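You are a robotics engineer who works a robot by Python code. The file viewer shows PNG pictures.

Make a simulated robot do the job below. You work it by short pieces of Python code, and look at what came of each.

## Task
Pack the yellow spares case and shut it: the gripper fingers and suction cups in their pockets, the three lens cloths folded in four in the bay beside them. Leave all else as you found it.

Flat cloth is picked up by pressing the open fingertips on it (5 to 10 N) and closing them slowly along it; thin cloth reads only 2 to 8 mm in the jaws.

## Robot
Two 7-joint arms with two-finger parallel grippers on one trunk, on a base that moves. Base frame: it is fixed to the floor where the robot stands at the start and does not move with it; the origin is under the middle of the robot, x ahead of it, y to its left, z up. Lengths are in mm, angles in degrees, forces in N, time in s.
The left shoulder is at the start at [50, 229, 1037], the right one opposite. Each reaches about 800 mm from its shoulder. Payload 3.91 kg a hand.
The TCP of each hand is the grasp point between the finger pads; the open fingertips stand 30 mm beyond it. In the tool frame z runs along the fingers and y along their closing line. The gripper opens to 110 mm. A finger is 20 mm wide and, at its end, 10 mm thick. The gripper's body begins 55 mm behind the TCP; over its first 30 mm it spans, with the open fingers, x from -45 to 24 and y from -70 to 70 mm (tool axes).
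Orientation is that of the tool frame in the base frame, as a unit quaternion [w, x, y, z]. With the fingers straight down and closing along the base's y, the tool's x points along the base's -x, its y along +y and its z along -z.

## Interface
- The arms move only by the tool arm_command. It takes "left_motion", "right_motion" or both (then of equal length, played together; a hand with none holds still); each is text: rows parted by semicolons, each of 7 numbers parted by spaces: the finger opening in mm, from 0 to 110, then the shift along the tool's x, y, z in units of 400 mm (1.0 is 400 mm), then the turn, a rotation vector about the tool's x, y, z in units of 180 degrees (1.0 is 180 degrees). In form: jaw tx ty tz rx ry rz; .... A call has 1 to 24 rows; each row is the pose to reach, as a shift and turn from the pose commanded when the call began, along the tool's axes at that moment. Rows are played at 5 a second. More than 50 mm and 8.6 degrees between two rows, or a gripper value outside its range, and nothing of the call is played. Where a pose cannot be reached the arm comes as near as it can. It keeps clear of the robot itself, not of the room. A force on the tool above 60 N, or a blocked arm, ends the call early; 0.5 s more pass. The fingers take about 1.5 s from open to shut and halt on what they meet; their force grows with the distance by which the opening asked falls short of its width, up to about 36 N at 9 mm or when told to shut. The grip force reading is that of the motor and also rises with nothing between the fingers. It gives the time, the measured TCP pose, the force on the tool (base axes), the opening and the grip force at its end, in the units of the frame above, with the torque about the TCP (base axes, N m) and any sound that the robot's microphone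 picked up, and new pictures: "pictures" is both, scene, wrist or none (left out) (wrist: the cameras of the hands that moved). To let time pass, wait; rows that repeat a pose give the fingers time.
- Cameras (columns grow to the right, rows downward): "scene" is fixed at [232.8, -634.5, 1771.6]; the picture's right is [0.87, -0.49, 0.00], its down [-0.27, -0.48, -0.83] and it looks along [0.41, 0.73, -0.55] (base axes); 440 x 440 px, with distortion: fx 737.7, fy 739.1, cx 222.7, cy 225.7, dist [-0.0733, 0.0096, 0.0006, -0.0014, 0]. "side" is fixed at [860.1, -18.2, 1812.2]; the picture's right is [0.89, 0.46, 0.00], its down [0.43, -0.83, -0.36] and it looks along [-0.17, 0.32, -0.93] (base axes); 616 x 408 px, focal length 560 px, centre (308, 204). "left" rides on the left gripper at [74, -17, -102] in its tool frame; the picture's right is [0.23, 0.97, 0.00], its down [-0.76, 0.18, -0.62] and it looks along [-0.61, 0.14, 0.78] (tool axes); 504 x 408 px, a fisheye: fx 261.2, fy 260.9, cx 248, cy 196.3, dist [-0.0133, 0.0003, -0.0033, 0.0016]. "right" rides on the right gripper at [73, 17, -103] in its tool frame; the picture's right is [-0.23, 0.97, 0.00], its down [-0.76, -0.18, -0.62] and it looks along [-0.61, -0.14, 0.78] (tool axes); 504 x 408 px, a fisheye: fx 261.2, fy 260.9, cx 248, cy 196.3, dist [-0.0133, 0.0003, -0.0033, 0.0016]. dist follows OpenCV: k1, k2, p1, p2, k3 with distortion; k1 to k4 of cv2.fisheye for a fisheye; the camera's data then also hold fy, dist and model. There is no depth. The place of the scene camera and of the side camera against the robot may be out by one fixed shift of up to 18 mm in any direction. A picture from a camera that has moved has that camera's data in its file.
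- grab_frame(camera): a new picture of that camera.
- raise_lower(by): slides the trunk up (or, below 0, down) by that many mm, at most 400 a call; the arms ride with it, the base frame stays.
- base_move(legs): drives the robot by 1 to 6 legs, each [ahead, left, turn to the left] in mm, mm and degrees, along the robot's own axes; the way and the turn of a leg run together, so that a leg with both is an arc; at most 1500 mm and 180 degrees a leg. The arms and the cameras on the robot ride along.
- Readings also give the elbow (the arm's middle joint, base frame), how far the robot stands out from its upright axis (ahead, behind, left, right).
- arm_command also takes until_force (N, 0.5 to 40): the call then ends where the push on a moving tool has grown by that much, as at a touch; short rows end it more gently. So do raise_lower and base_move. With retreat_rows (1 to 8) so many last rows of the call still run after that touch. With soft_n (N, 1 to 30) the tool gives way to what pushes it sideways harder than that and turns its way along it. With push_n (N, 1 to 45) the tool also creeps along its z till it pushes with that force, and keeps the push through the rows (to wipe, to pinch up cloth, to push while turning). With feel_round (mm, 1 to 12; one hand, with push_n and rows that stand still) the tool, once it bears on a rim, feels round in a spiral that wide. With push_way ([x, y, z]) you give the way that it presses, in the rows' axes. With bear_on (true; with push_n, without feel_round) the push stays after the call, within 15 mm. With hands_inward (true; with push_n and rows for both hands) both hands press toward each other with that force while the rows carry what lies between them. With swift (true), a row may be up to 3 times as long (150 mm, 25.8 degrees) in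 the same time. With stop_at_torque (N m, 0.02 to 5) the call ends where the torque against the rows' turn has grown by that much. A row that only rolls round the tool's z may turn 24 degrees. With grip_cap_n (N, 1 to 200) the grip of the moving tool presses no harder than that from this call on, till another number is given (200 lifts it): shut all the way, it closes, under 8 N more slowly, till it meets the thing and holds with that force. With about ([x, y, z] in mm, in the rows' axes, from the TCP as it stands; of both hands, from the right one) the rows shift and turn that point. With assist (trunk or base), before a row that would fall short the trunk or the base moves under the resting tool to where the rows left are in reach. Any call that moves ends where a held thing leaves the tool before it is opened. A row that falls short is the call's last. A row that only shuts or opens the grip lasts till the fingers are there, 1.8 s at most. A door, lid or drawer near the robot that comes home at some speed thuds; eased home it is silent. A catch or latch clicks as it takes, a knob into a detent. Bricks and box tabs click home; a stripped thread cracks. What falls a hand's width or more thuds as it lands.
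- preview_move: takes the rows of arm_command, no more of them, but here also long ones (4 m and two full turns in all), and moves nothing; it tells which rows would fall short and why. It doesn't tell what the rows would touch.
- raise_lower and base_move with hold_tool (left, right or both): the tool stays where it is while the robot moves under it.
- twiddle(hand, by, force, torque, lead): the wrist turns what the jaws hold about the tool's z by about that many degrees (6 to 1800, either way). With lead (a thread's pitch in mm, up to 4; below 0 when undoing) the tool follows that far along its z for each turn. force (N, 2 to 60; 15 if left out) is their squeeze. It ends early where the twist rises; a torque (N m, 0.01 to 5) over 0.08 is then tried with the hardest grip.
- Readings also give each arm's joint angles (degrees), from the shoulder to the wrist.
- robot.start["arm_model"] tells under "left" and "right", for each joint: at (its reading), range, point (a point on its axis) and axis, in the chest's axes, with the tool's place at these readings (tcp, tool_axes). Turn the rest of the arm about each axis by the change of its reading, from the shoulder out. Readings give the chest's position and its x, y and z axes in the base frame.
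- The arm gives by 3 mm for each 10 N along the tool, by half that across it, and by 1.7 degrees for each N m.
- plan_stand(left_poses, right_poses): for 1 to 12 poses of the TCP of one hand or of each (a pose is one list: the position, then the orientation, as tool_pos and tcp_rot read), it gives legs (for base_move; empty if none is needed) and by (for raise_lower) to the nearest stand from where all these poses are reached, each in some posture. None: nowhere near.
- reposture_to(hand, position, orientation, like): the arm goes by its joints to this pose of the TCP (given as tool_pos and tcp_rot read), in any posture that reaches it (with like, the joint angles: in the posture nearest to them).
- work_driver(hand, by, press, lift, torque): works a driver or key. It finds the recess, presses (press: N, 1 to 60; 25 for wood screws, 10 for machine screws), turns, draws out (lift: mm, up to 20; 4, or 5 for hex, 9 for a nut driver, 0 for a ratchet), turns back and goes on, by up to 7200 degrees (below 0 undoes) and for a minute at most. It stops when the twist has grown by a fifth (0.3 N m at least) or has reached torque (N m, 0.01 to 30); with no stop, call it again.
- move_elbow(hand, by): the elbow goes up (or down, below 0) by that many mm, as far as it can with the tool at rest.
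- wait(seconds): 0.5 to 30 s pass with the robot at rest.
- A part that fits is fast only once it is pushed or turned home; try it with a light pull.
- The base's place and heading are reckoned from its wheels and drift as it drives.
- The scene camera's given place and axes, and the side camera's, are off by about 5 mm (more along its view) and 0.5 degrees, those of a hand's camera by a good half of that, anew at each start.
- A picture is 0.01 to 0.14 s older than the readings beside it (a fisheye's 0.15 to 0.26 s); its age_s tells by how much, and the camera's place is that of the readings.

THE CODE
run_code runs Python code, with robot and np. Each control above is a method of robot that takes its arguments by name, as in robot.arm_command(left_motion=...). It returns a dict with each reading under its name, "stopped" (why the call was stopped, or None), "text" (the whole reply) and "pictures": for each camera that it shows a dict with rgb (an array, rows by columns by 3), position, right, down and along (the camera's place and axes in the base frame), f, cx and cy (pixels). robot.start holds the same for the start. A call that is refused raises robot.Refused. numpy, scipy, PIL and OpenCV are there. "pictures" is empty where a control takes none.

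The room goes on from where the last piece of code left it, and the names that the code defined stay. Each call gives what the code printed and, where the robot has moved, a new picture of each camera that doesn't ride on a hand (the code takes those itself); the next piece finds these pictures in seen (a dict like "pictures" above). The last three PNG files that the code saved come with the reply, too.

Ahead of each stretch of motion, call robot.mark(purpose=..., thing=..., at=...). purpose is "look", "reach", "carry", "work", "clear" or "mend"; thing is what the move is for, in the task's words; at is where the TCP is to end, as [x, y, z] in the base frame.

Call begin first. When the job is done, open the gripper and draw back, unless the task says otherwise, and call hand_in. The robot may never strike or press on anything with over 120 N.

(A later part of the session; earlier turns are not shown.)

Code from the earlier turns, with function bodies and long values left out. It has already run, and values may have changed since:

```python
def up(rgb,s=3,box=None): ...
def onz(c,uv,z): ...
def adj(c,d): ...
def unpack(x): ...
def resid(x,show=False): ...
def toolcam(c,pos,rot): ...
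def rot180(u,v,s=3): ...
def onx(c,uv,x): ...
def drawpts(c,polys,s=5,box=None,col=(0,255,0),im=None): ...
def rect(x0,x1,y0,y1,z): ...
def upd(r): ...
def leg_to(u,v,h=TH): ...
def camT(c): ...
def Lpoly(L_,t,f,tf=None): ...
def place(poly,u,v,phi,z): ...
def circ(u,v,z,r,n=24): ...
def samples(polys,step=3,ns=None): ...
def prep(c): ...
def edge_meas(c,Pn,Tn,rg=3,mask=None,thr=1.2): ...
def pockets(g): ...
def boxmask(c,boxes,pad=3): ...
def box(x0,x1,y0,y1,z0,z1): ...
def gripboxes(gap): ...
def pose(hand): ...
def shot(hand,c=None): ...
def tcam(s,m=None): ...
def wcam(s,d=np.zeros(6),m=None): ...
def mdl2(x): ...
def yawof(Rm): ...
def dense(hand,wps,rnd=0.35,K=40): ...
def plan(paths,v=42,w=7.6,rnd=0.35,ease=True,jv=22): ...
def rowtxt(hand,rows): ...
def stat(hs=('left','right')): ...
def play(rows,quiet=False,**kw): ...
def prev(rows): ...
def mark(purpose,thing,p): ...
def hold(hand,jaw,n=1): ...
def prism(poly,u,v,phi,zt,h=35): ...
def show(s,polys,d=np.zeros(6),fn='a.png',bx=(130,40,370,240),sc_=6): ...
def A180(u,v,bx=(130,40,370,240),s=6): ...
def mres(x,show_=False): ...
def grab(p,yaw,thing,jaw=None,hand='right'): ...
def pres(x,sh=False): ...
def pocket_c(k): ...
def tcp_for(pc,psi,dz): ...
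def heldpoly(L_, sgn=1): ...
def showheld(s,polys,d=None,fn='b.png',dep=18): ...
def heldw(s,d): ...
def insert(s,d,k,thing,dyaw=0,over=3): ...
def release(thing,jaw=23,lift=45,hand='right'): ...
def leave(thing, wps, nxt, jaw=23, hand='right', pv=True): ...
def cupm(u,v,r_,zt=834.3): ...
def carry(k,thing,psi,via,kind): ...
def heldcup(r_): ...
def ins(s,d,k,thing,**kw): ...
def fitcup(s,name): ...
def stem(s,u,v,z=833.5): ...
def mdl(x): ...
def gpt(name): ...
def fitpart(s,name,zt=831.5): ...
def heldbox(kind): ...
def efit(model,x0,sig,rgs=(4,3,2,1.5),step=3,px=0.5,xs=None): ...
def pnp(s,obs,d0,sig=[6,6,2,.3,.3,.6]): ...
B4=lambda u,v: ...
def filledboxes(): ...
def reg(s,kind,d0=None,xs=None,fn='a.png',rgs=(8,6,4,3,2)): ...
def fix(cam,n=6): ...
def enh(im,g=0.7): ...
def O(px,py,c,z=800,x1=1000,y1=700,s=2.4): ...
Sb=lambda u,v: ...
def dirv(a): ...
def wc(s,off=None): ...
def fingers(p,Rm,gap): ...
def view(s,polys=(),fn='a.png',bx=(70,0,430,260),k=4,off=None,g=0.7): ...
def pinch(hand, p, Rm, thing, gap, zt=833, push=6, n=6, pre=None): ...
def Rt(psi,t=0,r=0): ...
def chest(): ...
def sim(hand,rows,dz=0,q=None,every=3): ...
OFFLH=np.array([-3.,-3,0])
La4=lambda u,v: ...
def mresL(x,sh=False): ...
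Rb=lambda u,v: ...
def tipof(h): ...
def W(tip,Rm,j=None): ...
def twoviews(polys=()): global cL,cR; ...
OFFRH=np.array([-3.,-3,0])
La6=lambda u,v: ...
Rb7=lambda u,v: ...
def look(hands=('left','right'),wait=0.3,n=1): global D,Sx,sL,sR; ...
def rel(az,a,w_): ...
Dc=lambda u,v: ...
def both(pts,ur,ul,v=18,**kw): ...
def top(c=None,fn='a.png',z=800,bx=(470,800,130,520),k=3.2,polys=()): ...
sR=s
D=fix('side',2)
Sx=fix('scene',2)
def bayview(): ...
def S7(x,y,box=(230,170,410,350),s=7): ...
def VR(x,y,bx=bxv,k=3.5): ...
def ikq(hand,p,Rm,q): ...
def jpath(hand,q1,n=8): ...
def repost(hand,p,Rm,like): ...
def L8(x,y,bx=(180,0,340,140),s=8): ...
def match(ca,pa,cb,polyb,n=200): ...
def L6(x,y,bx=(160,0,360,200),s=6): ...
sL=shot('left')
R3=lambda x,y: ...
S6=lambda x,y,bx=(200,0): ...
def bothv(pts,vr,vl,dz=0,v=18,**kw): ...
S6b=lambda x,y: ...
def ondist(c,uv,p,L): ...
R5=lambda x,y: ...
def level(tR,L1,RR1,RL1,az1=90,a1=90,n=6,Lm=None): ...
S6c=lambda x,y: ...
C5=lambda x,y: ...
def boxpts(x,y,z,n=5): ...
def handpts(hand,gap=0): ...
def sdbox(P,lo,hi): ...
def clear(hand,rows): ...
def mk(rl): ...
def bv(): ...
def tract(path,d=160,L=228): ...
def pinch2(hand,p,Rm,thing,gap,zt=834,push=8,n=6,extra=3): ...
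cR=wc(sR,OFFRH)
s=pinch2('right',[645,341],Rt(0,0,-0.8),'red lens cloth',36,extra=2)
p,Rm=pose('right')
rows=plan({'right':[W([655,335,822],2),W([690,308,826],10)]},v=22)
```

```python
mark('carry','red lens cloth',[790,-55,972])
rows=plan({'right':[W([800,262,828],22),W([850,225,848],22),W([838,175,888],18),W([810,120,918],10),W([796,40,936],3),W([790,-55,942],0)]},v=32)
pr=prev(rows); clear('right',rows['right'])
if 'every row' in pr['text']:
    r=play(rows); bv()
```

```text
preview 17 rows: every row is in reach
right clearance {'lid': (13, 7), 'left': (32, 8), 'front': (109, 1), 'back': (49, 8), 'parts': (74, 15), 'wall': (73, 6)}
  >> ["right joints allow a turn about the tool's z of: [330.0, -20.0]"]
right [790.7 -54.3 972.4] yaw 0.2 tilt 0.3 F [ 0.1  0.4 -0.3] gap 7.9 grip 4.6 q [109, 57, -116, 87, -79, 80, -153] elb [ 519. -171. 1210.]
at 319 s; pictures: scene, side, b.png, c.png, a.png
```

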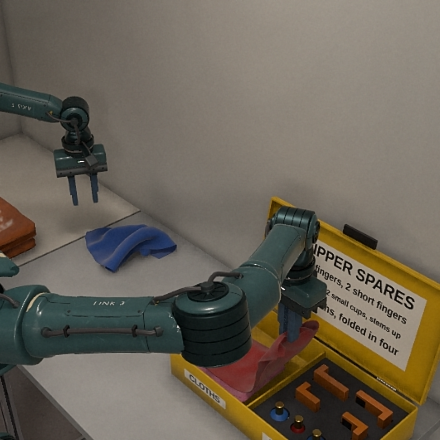

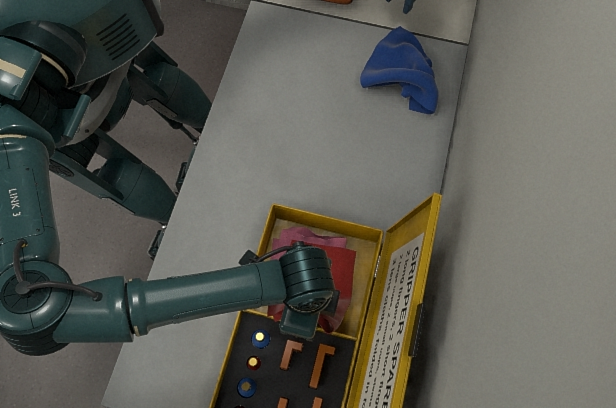

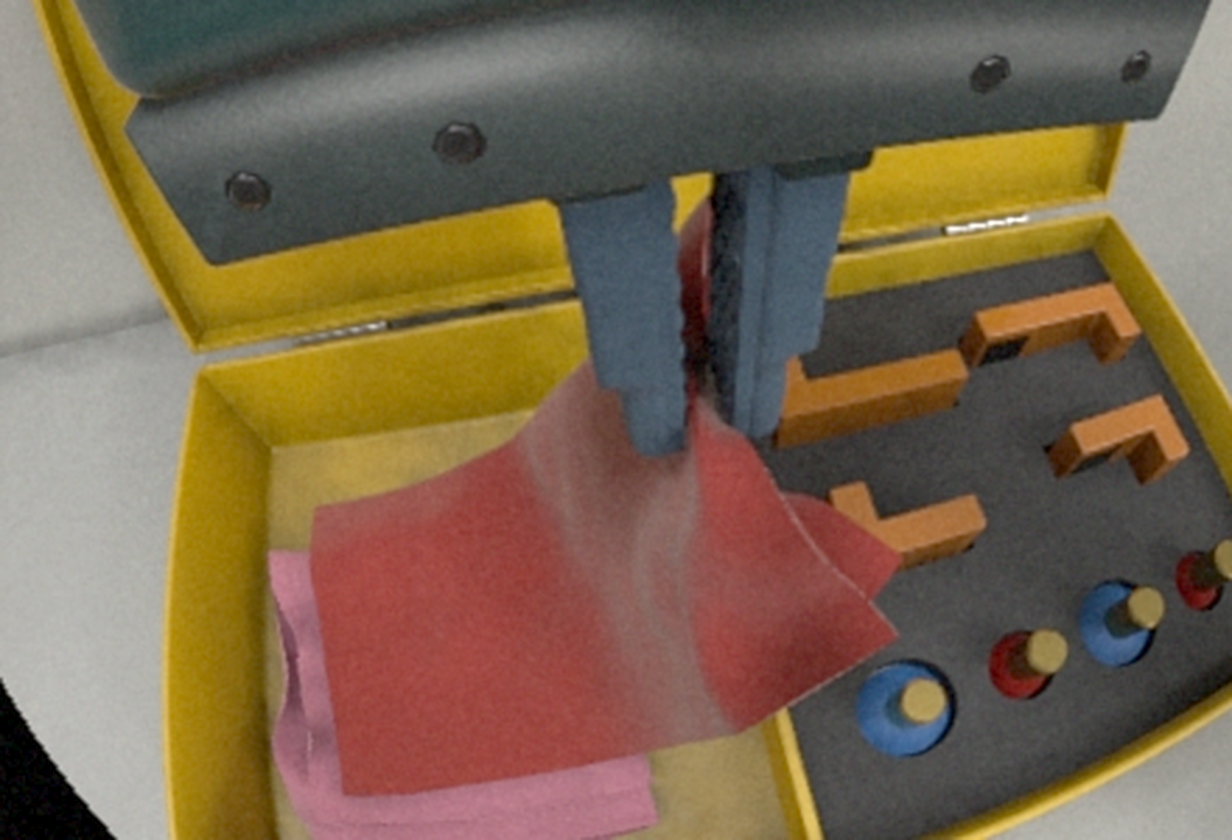

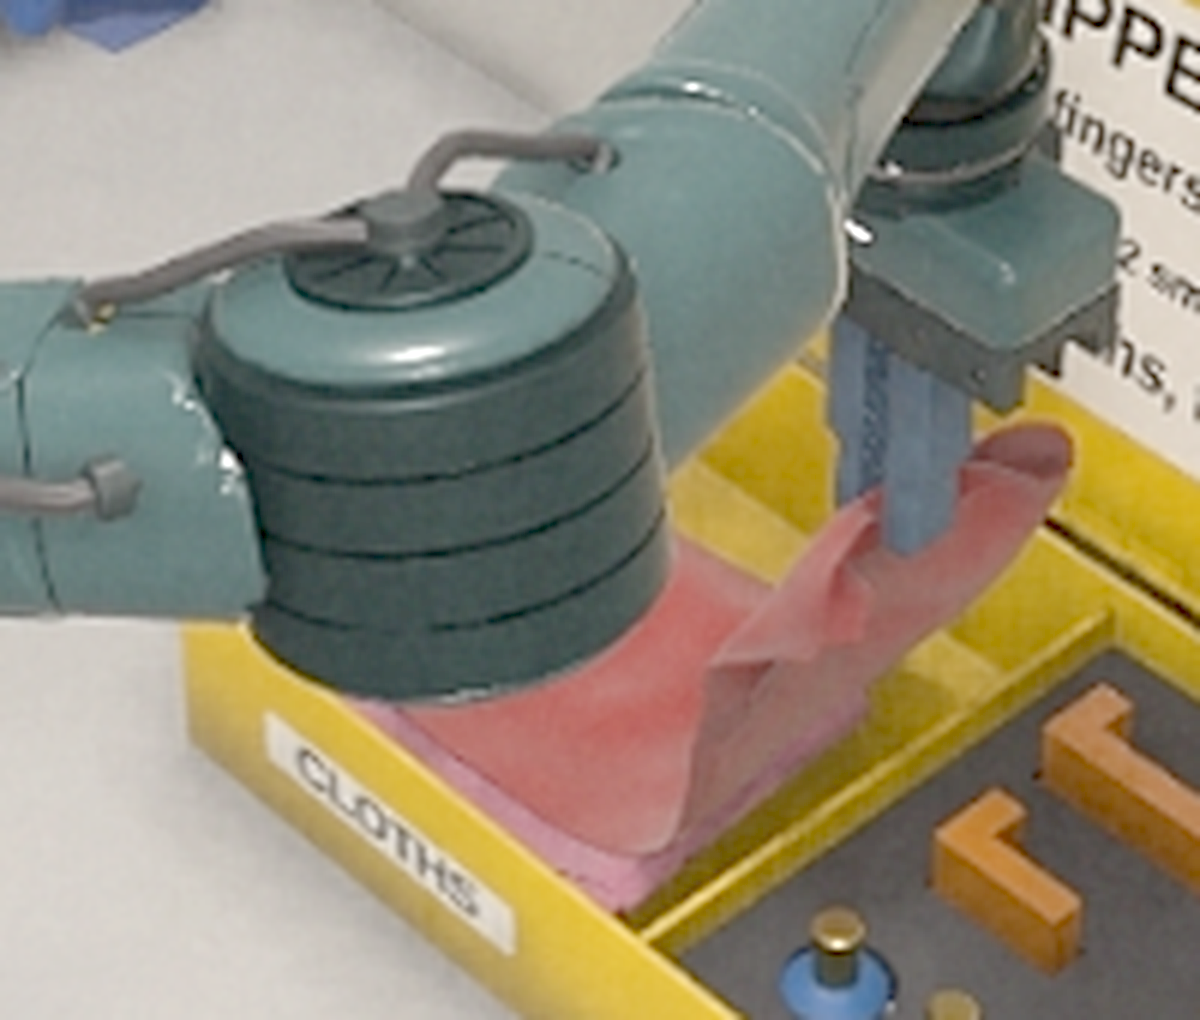

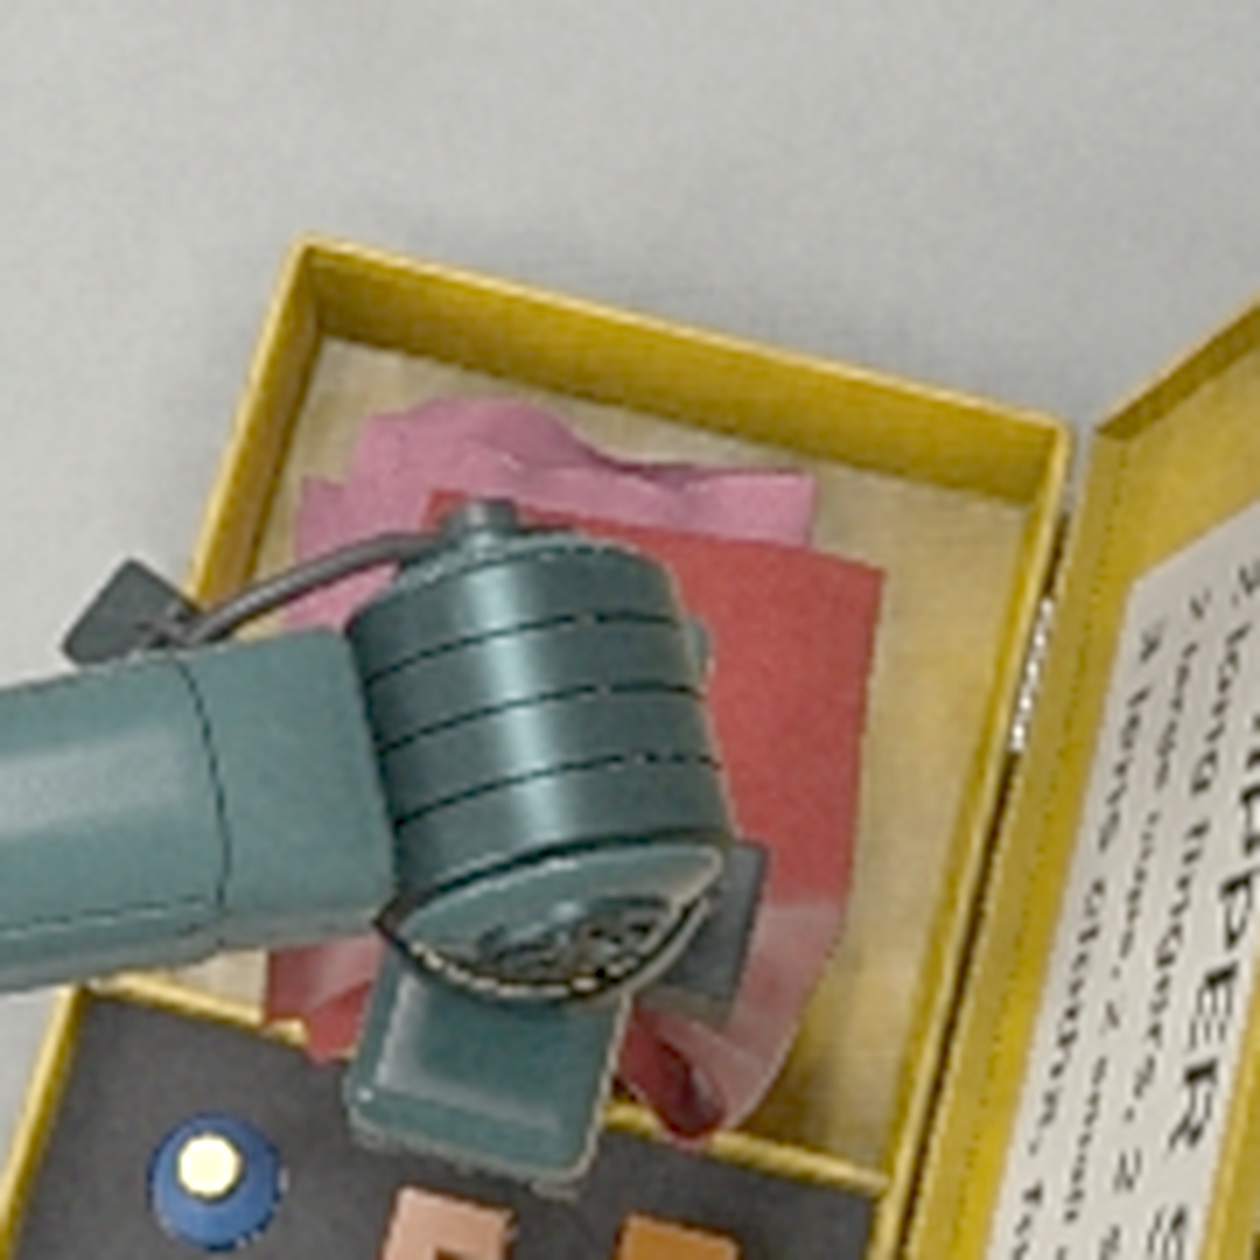

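```python
print([onz(D,S7(*p),818).round() for p in [(432,490),(884,572),(853,870)]])
mark('work','red lens cloth',[783,55,864])
rows=plan({'right':[W([788,-48,917],0),W([786,-10,907],0),W([784,32,878],0),W([783,53,848],0),W([783,55,834],0)]},v=20)
pr=prev(rows); clear('right',rows['right'])
if 'every row' in pr['text']:
    r=play(rows); bv()
```

```text
[array([723.,  85., 818.]), array([845.,  93., 818.]), array([855.,  13., 818.])]
preview 10 rows: every row is in reach
right clearance {'lid': (69, 9), 'left': (53, 9), 'front': (86, 7), 'back': (74, 9), 'parts': (49, 2), 'wall': (147, 0)}
  >> ["right joints allow a turn about the tool's z of: [310.0, -30.0]"]
right [782.9  55.8 863.4] yaw 0.3 tilt 0.1 F [0.  0.2 0.2] gap 7.9 grip 4.8 q [97, 44, -119, 92, -86, 66, -135] elb [ 576. -125. 1176.]
at 321 s; pictures: scene, side, b.png, c.png, a.png
```

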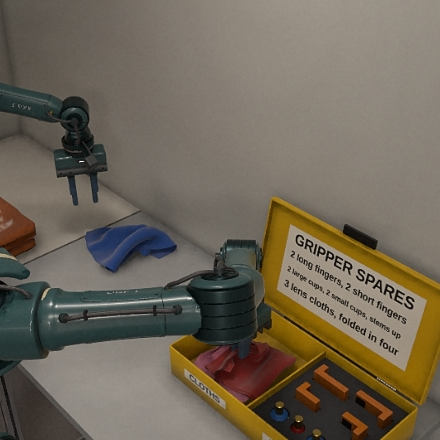

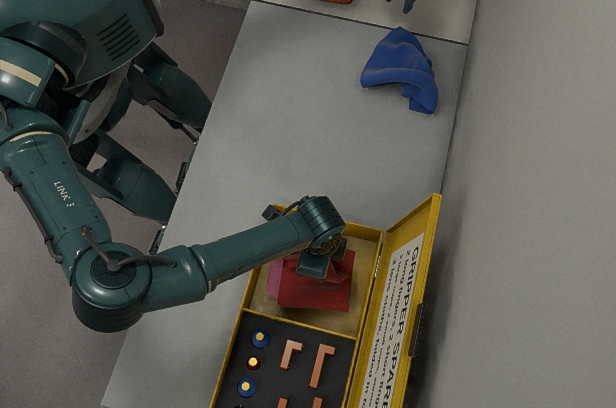

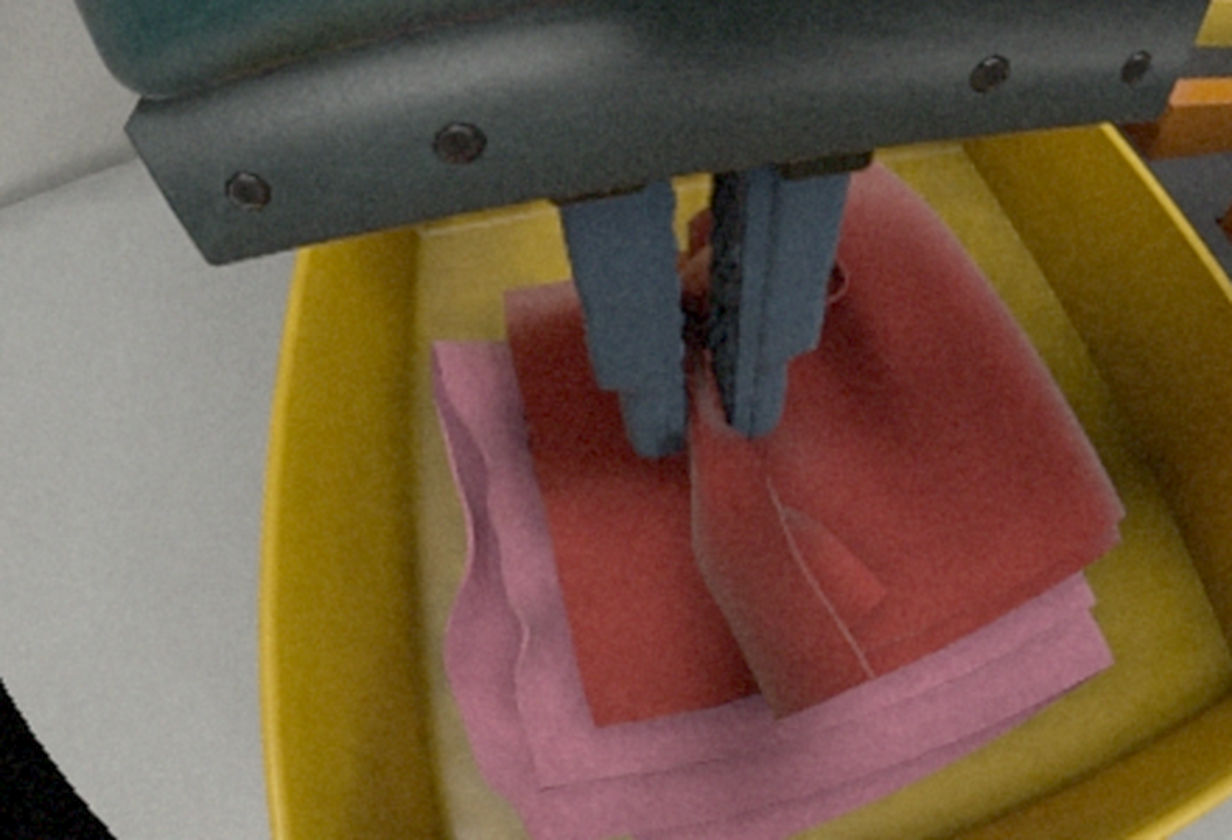

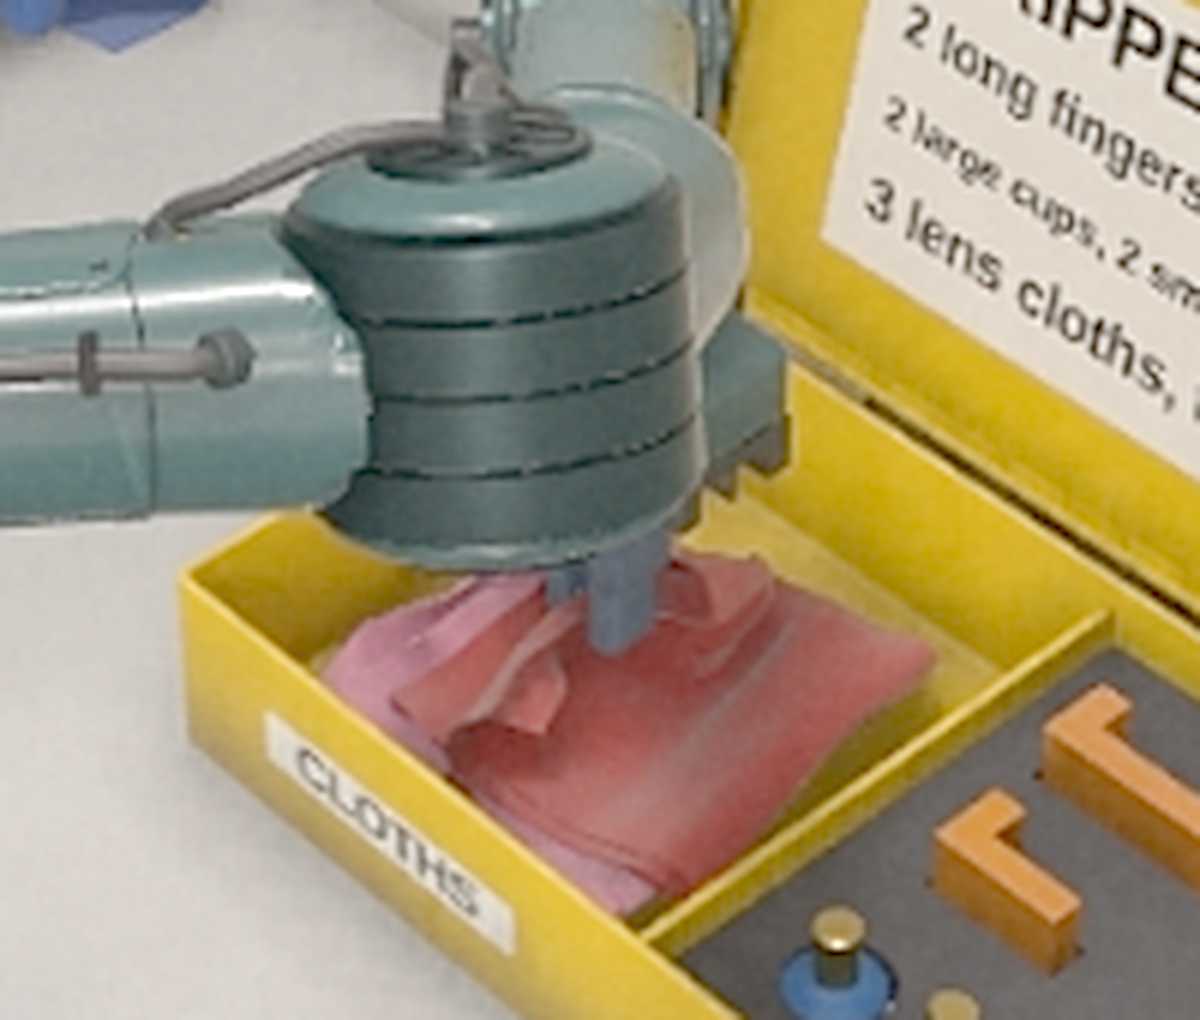

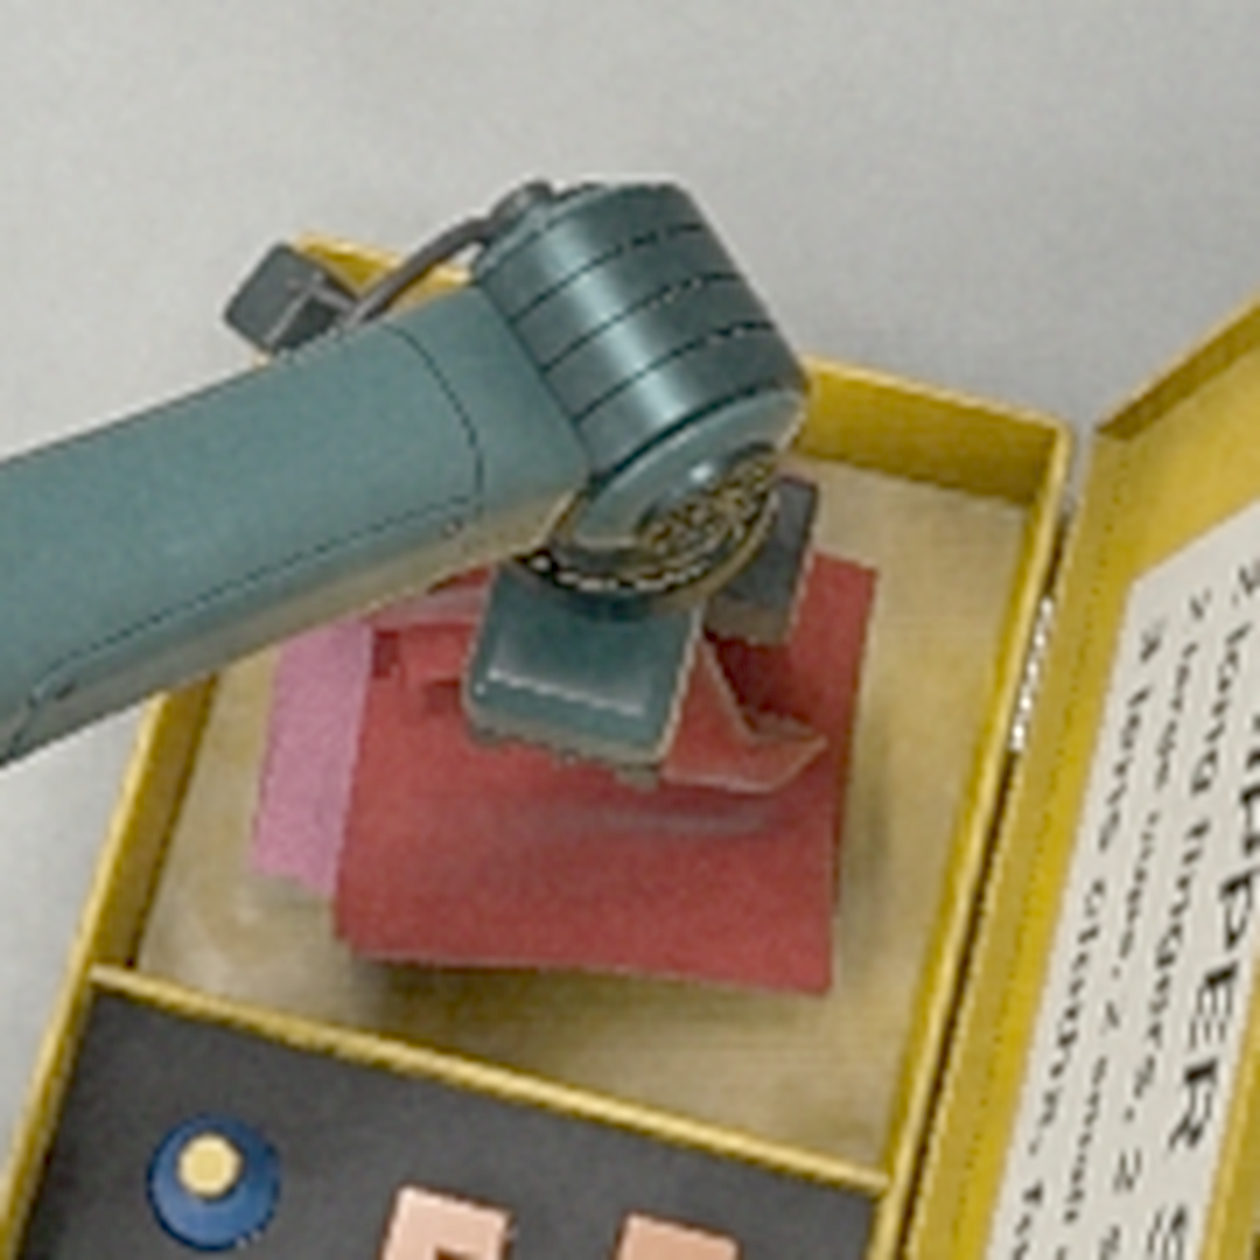

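```python
Rl=Rt(0,0,22); print(Rl[:,2])
mark('clear','red lens cloth',[783,70,866])
rows=plan({'right':[W([783,59,837],Rl,0)]},w=7.5,ease=False)
p=rows['right'][-1][0]; rows['right']+=[(p,Rl,16),(p+[0,2,1],Rl,24)]
clear('right',rows['right']); pr=prev(rows)
if 'every row' in pr['text'] and Rl[1,2]<0:
    r=play(rows); bv()
```

```text
[ 0.         -0.37460659 -0.92718385]
right clearance {'lid': (64, 2), 'left': (22, 4), 'front': (74, 3), 'back': (60, 2), 'parts': (90, 0), 'wall': (154, 4)}
preview 5 rows: every row is in reach
  >> ["right joints allow a turn about the tool's z of: [290.0, -50.0]"]
right [783.7  72.3 867.2] yaw -0.3 tilt 21.8 F [ 0.   0.2 -0.1] gap 23.8 grip 0.2 q [99, 30, -124, 89, -93, 79, -120] elb [ 618.  -61. 1189.]
at 323 s; pictures: scene, side, b.png, c.png, a.png
```

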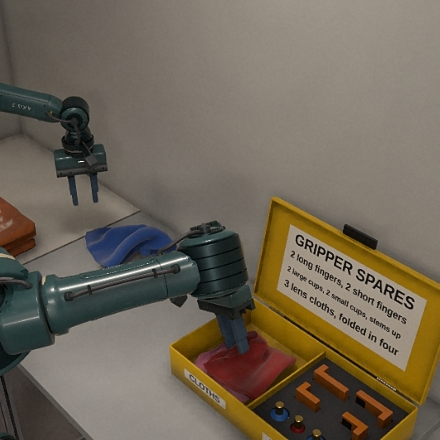

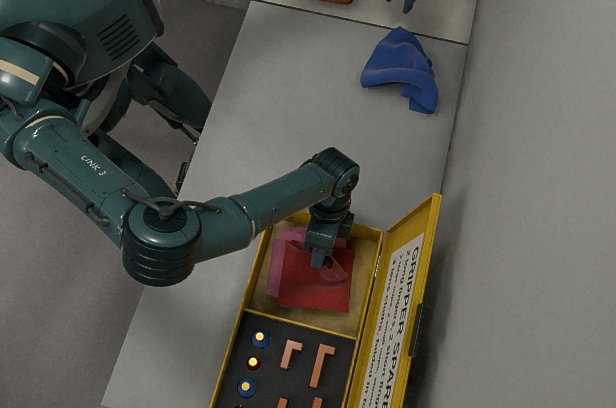

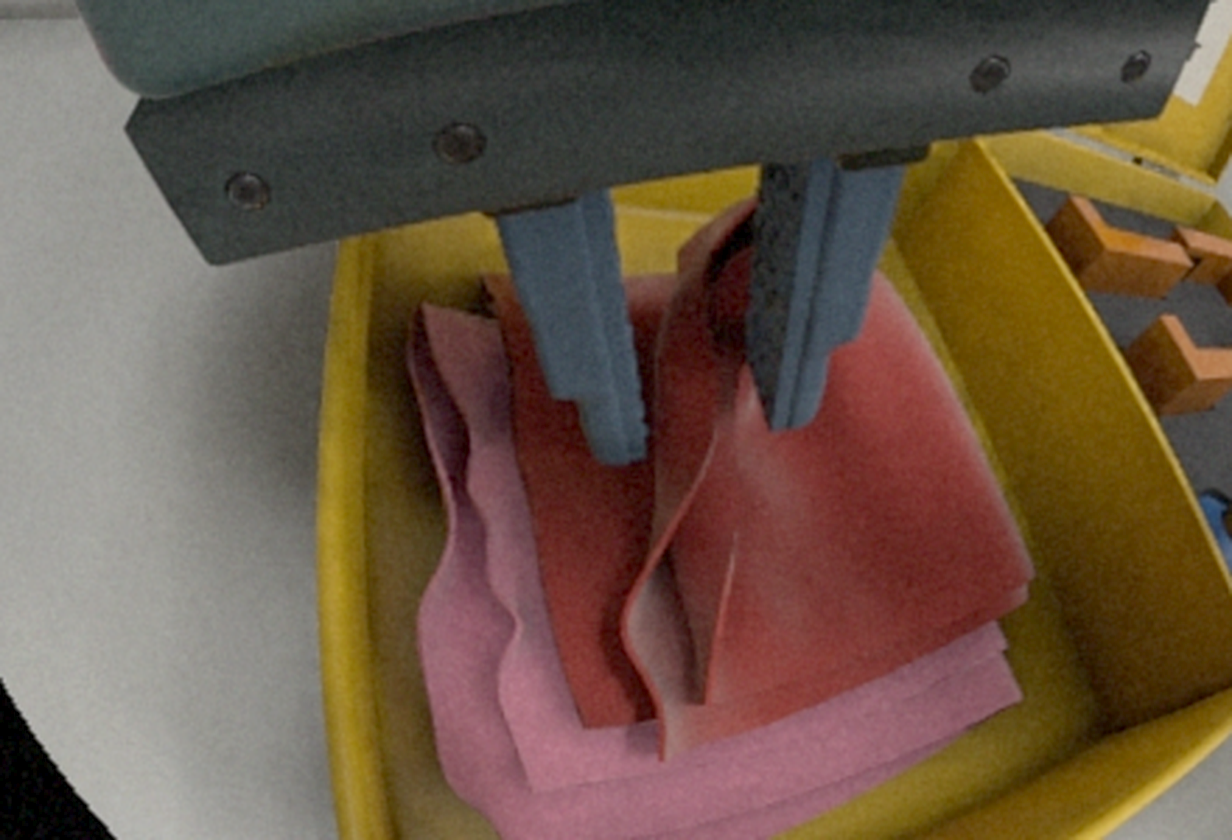

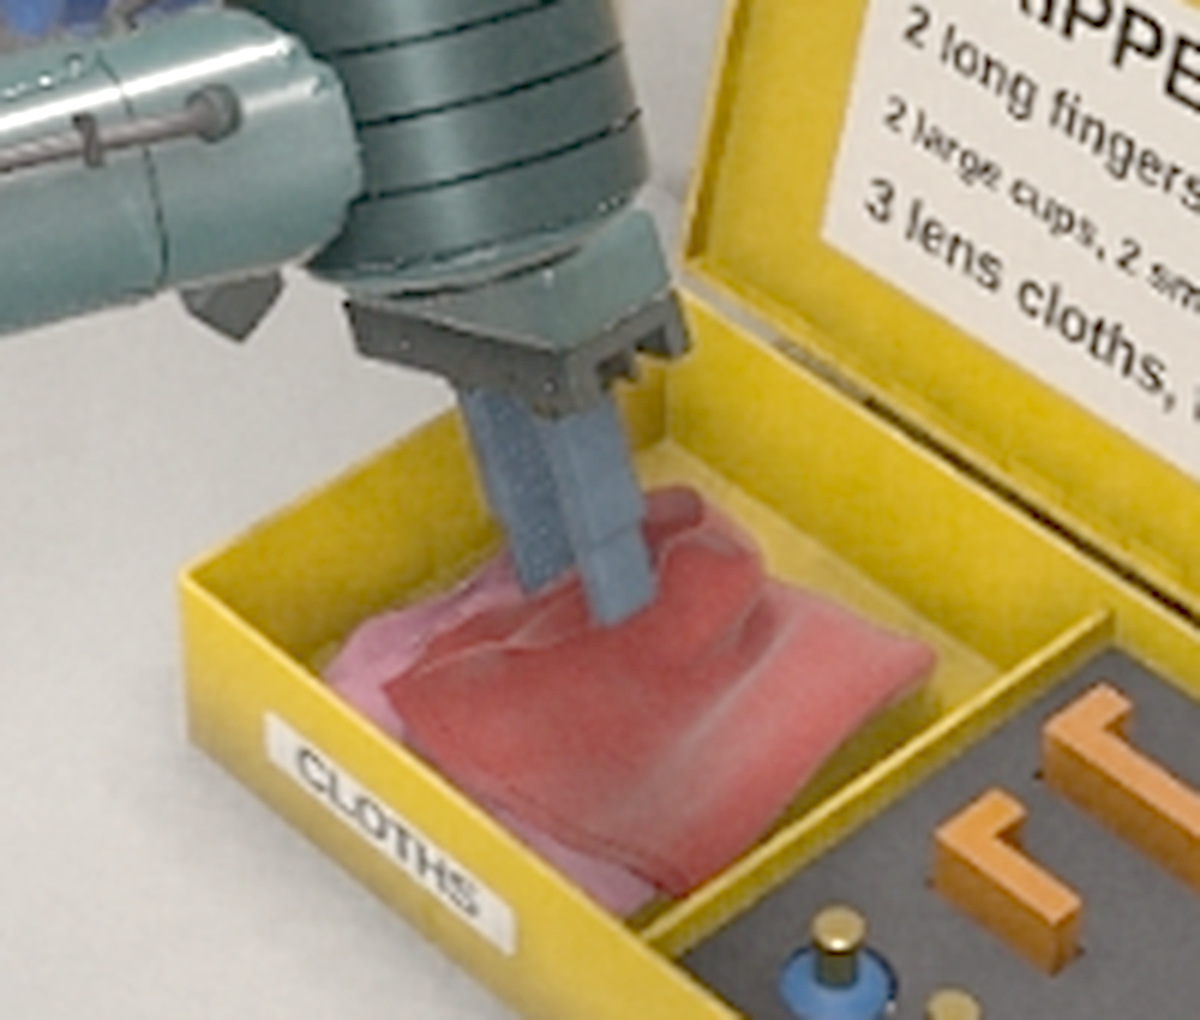

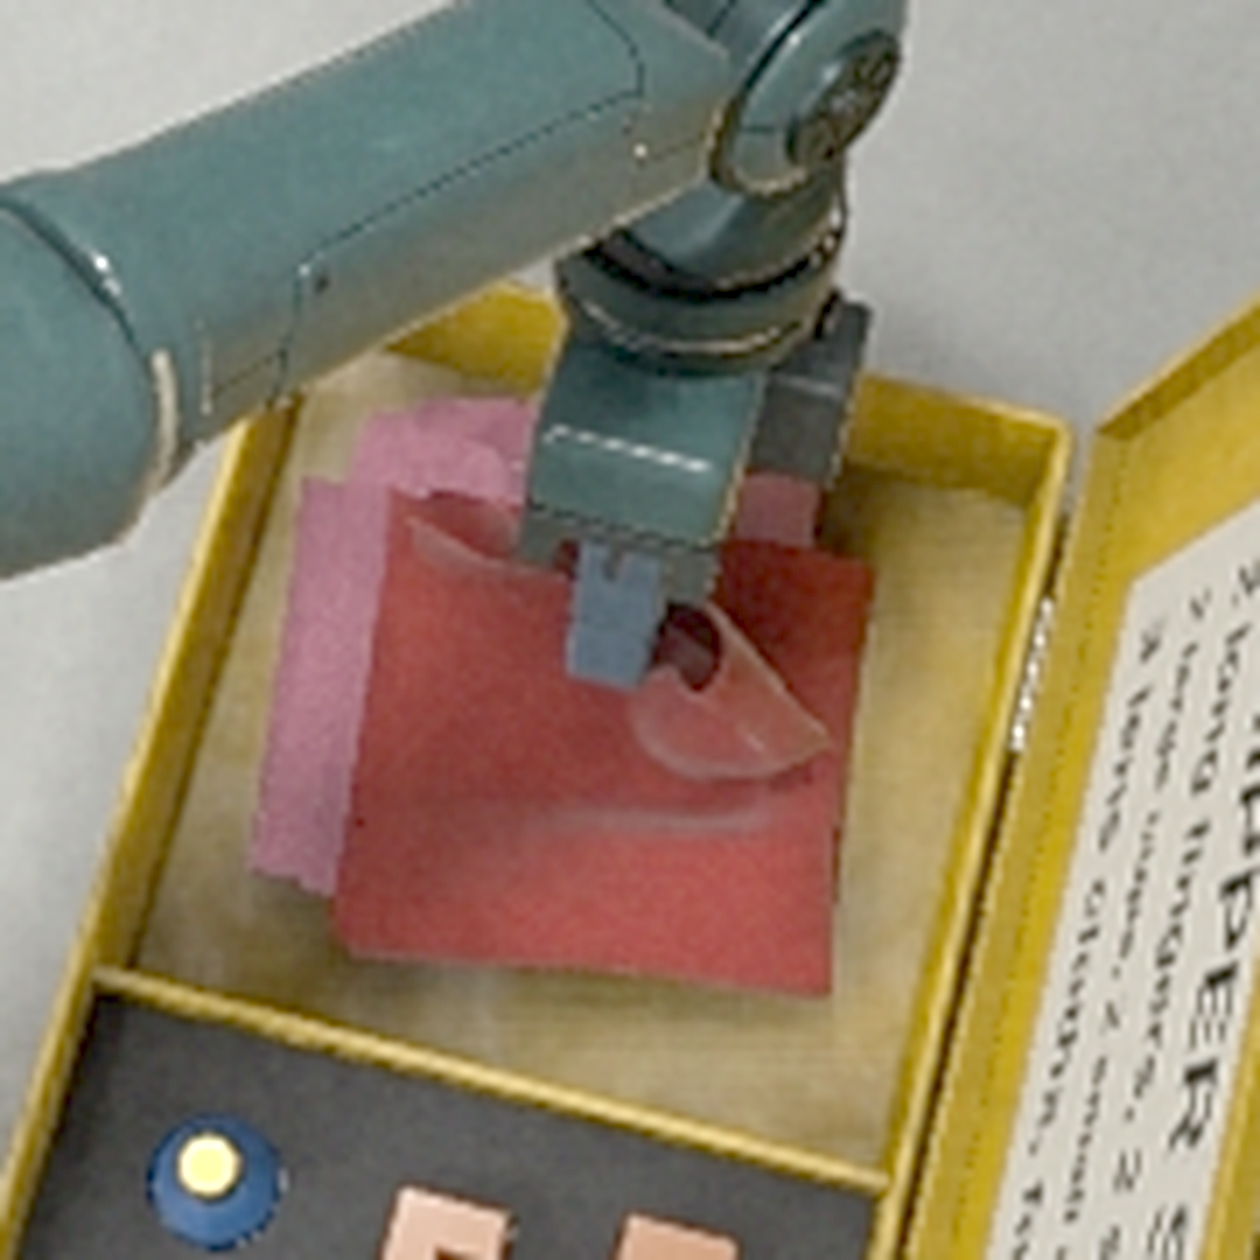

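```python
mark('work','red lens cloth',[798,93,863])
rows=plan({'right':[W([792,78,835],Rt(0,0,10),22),W([798,93,833],Rt(0,0,0),20)]},v=14,w=7)
clear('right',rows['right'])
r=play(rows); bv()
```

```text
right clearance {'lid': (54, 4), 'left': (6, 4), 'front': (79, 0), 'back': (61, 0), 'parts': (102, 0), 'wall': (139, 4)}
  >> ["right joints allow a turn about the tool's z of: [310.0, -40.0]"]
right [797.7  92.6 862.5] yaw -0.2 tilt 0.3 F [-0.3  0.4 -0.3] gap 20.9 grip 0.0 q [96, 37, -119, 88, -84, 65, -132] elb [ 599.  -95. 1177.]
at 325 s; pictures: scene, side, b.png, c.png, a.png
```

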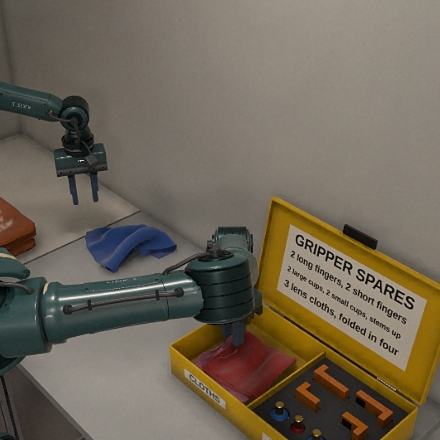

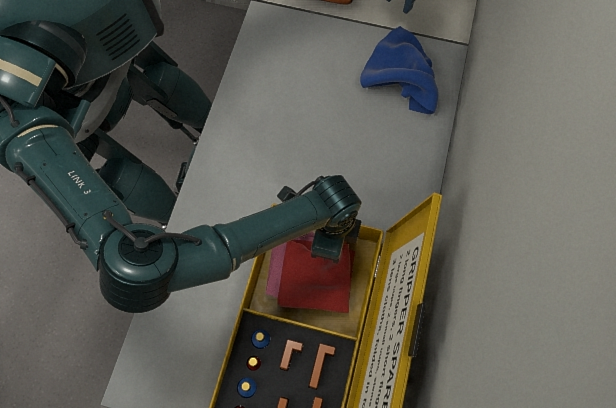

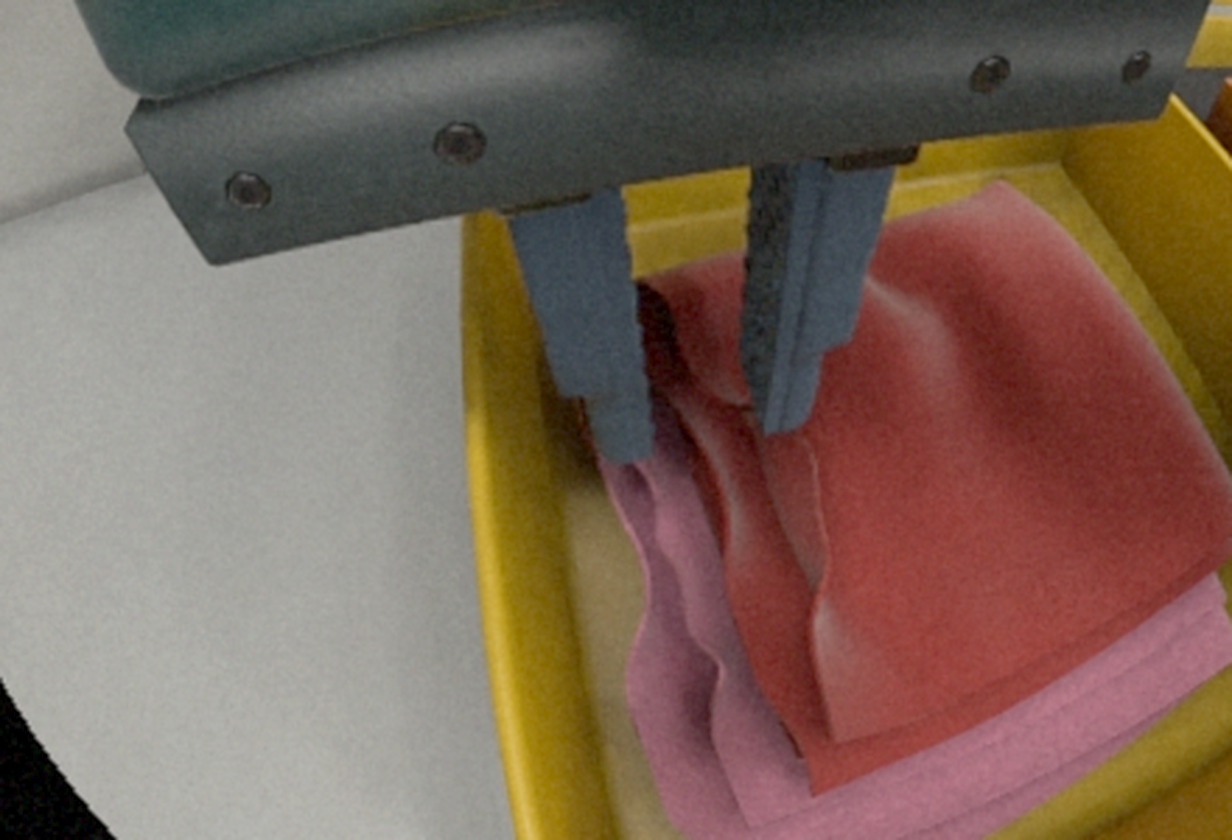

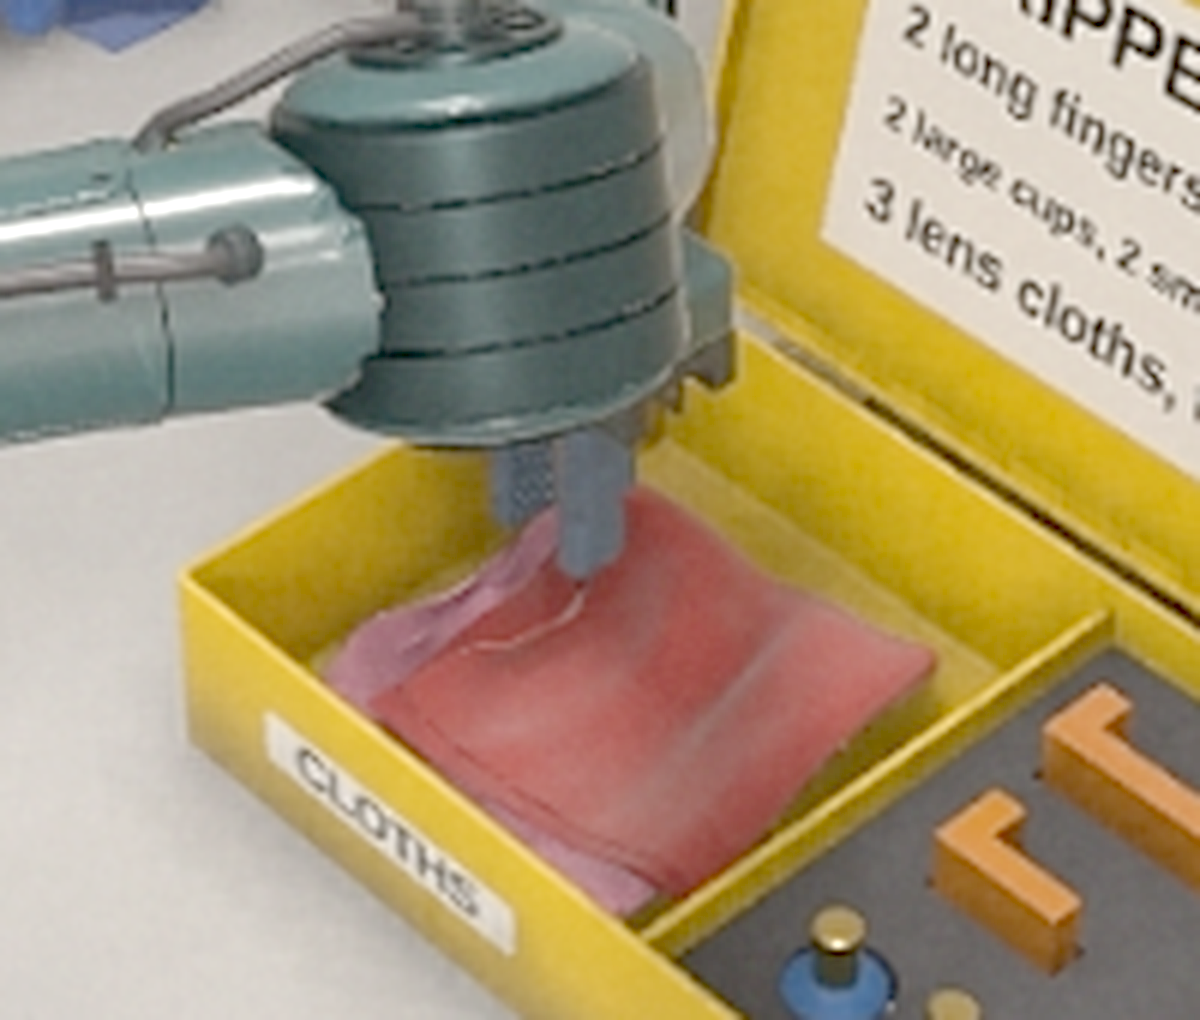

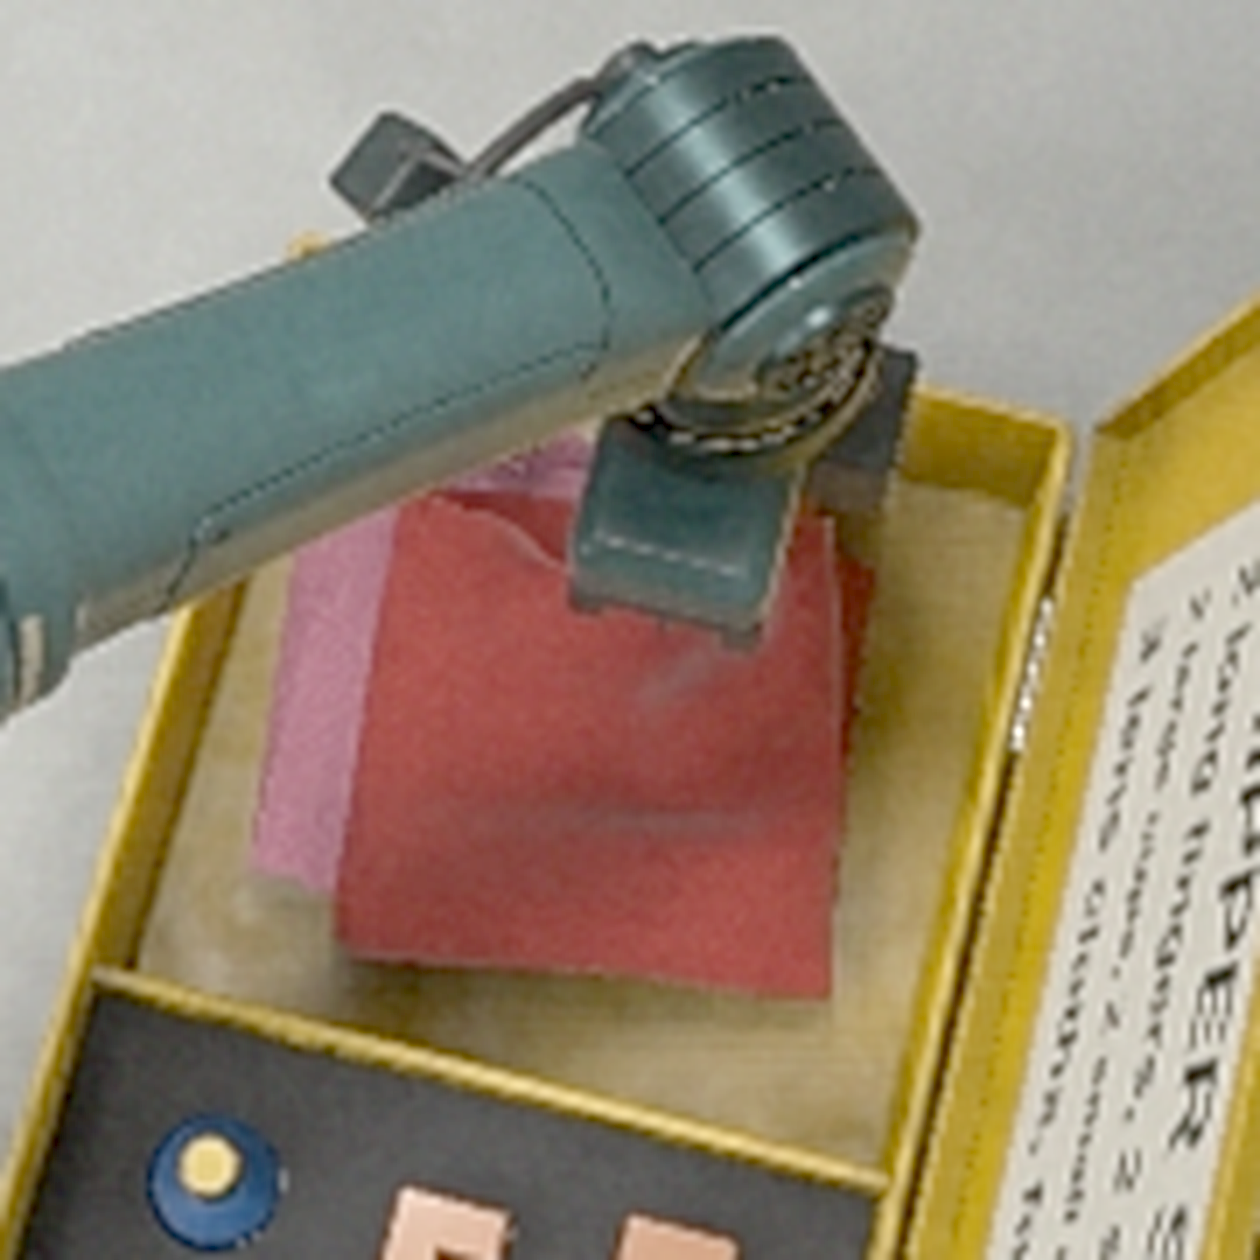

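```python
mark('clear','red lens cloth',[745,170,1040])
rows=plan({'right':[W([797,90,895],0,22),W([775,150,965],Rt(-45,35),24),W([750,200,1030],Rt(-90,72),26)]},v=34,w=7.6)
pr=prev(rows); clear('right',rows['right']); sim('right',rows['right'],every=5)
if 'every row' in pr['text']:
    r=play(rows); look(wait=0.3,n=3); cL=wc(sL,OFFLH); cR=wc(sR,OFFRH)
    enh(up(D['rgb'],7,(230,170,410,350)),0.6).save('a.png'); view(sL,fn='b.png',off=OFFLH,bx=(60,0,500,300),k=2.8); enh(up(Sx['rgb'],7,(0,190,180,300)),0.55).save('c.png')
```

```text
preview 18 rows: every row is in reach
right clearance {'lid': (35, 8), 'left': (7, 0), 'front': (100, 4), 'back': (71, 0), 'parts': (114, 0), 'wall': (58, 9)}
   [798.  92. 879.] 0 [98, 38, -118, 89, -83, 67, -132] elb [ 595.  -99. 1185.]
   [792. 113. 956.] 0 [101, 36, -112, 78, -61, 83, -122] elb [ 600.  -88. 1202.]
   [781. 142. 997.] 0 [98, 39, -108, 73, -40, 85, -102] elb [ 594. -100. 1189.]
   [ 757.  165. 1030.] 0 [92, 56, -102, 93, -22, 59, -90] elb [ 532. -167. 1162.]
   [ 750.  171. 1039.] 0 [90, 61, -100, 100, -17, 49, -88] elb [ 511. -183. 1154.]
  >> ["right joints allow a turn about the tool's z of: [290.0, -100.0]"]
right [ 750.3  171.2 1039.8] yaw -90.8 tilt 72.0 F [-0.4 -0.6  0.6] gap 26.9 grip 0.1 q [87, 61, -97, 100, -19, 50, -86] elb [ 510. -183. 1147.]
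at 329 s; pictures: scene, side, a.png, b.png, c.png
```

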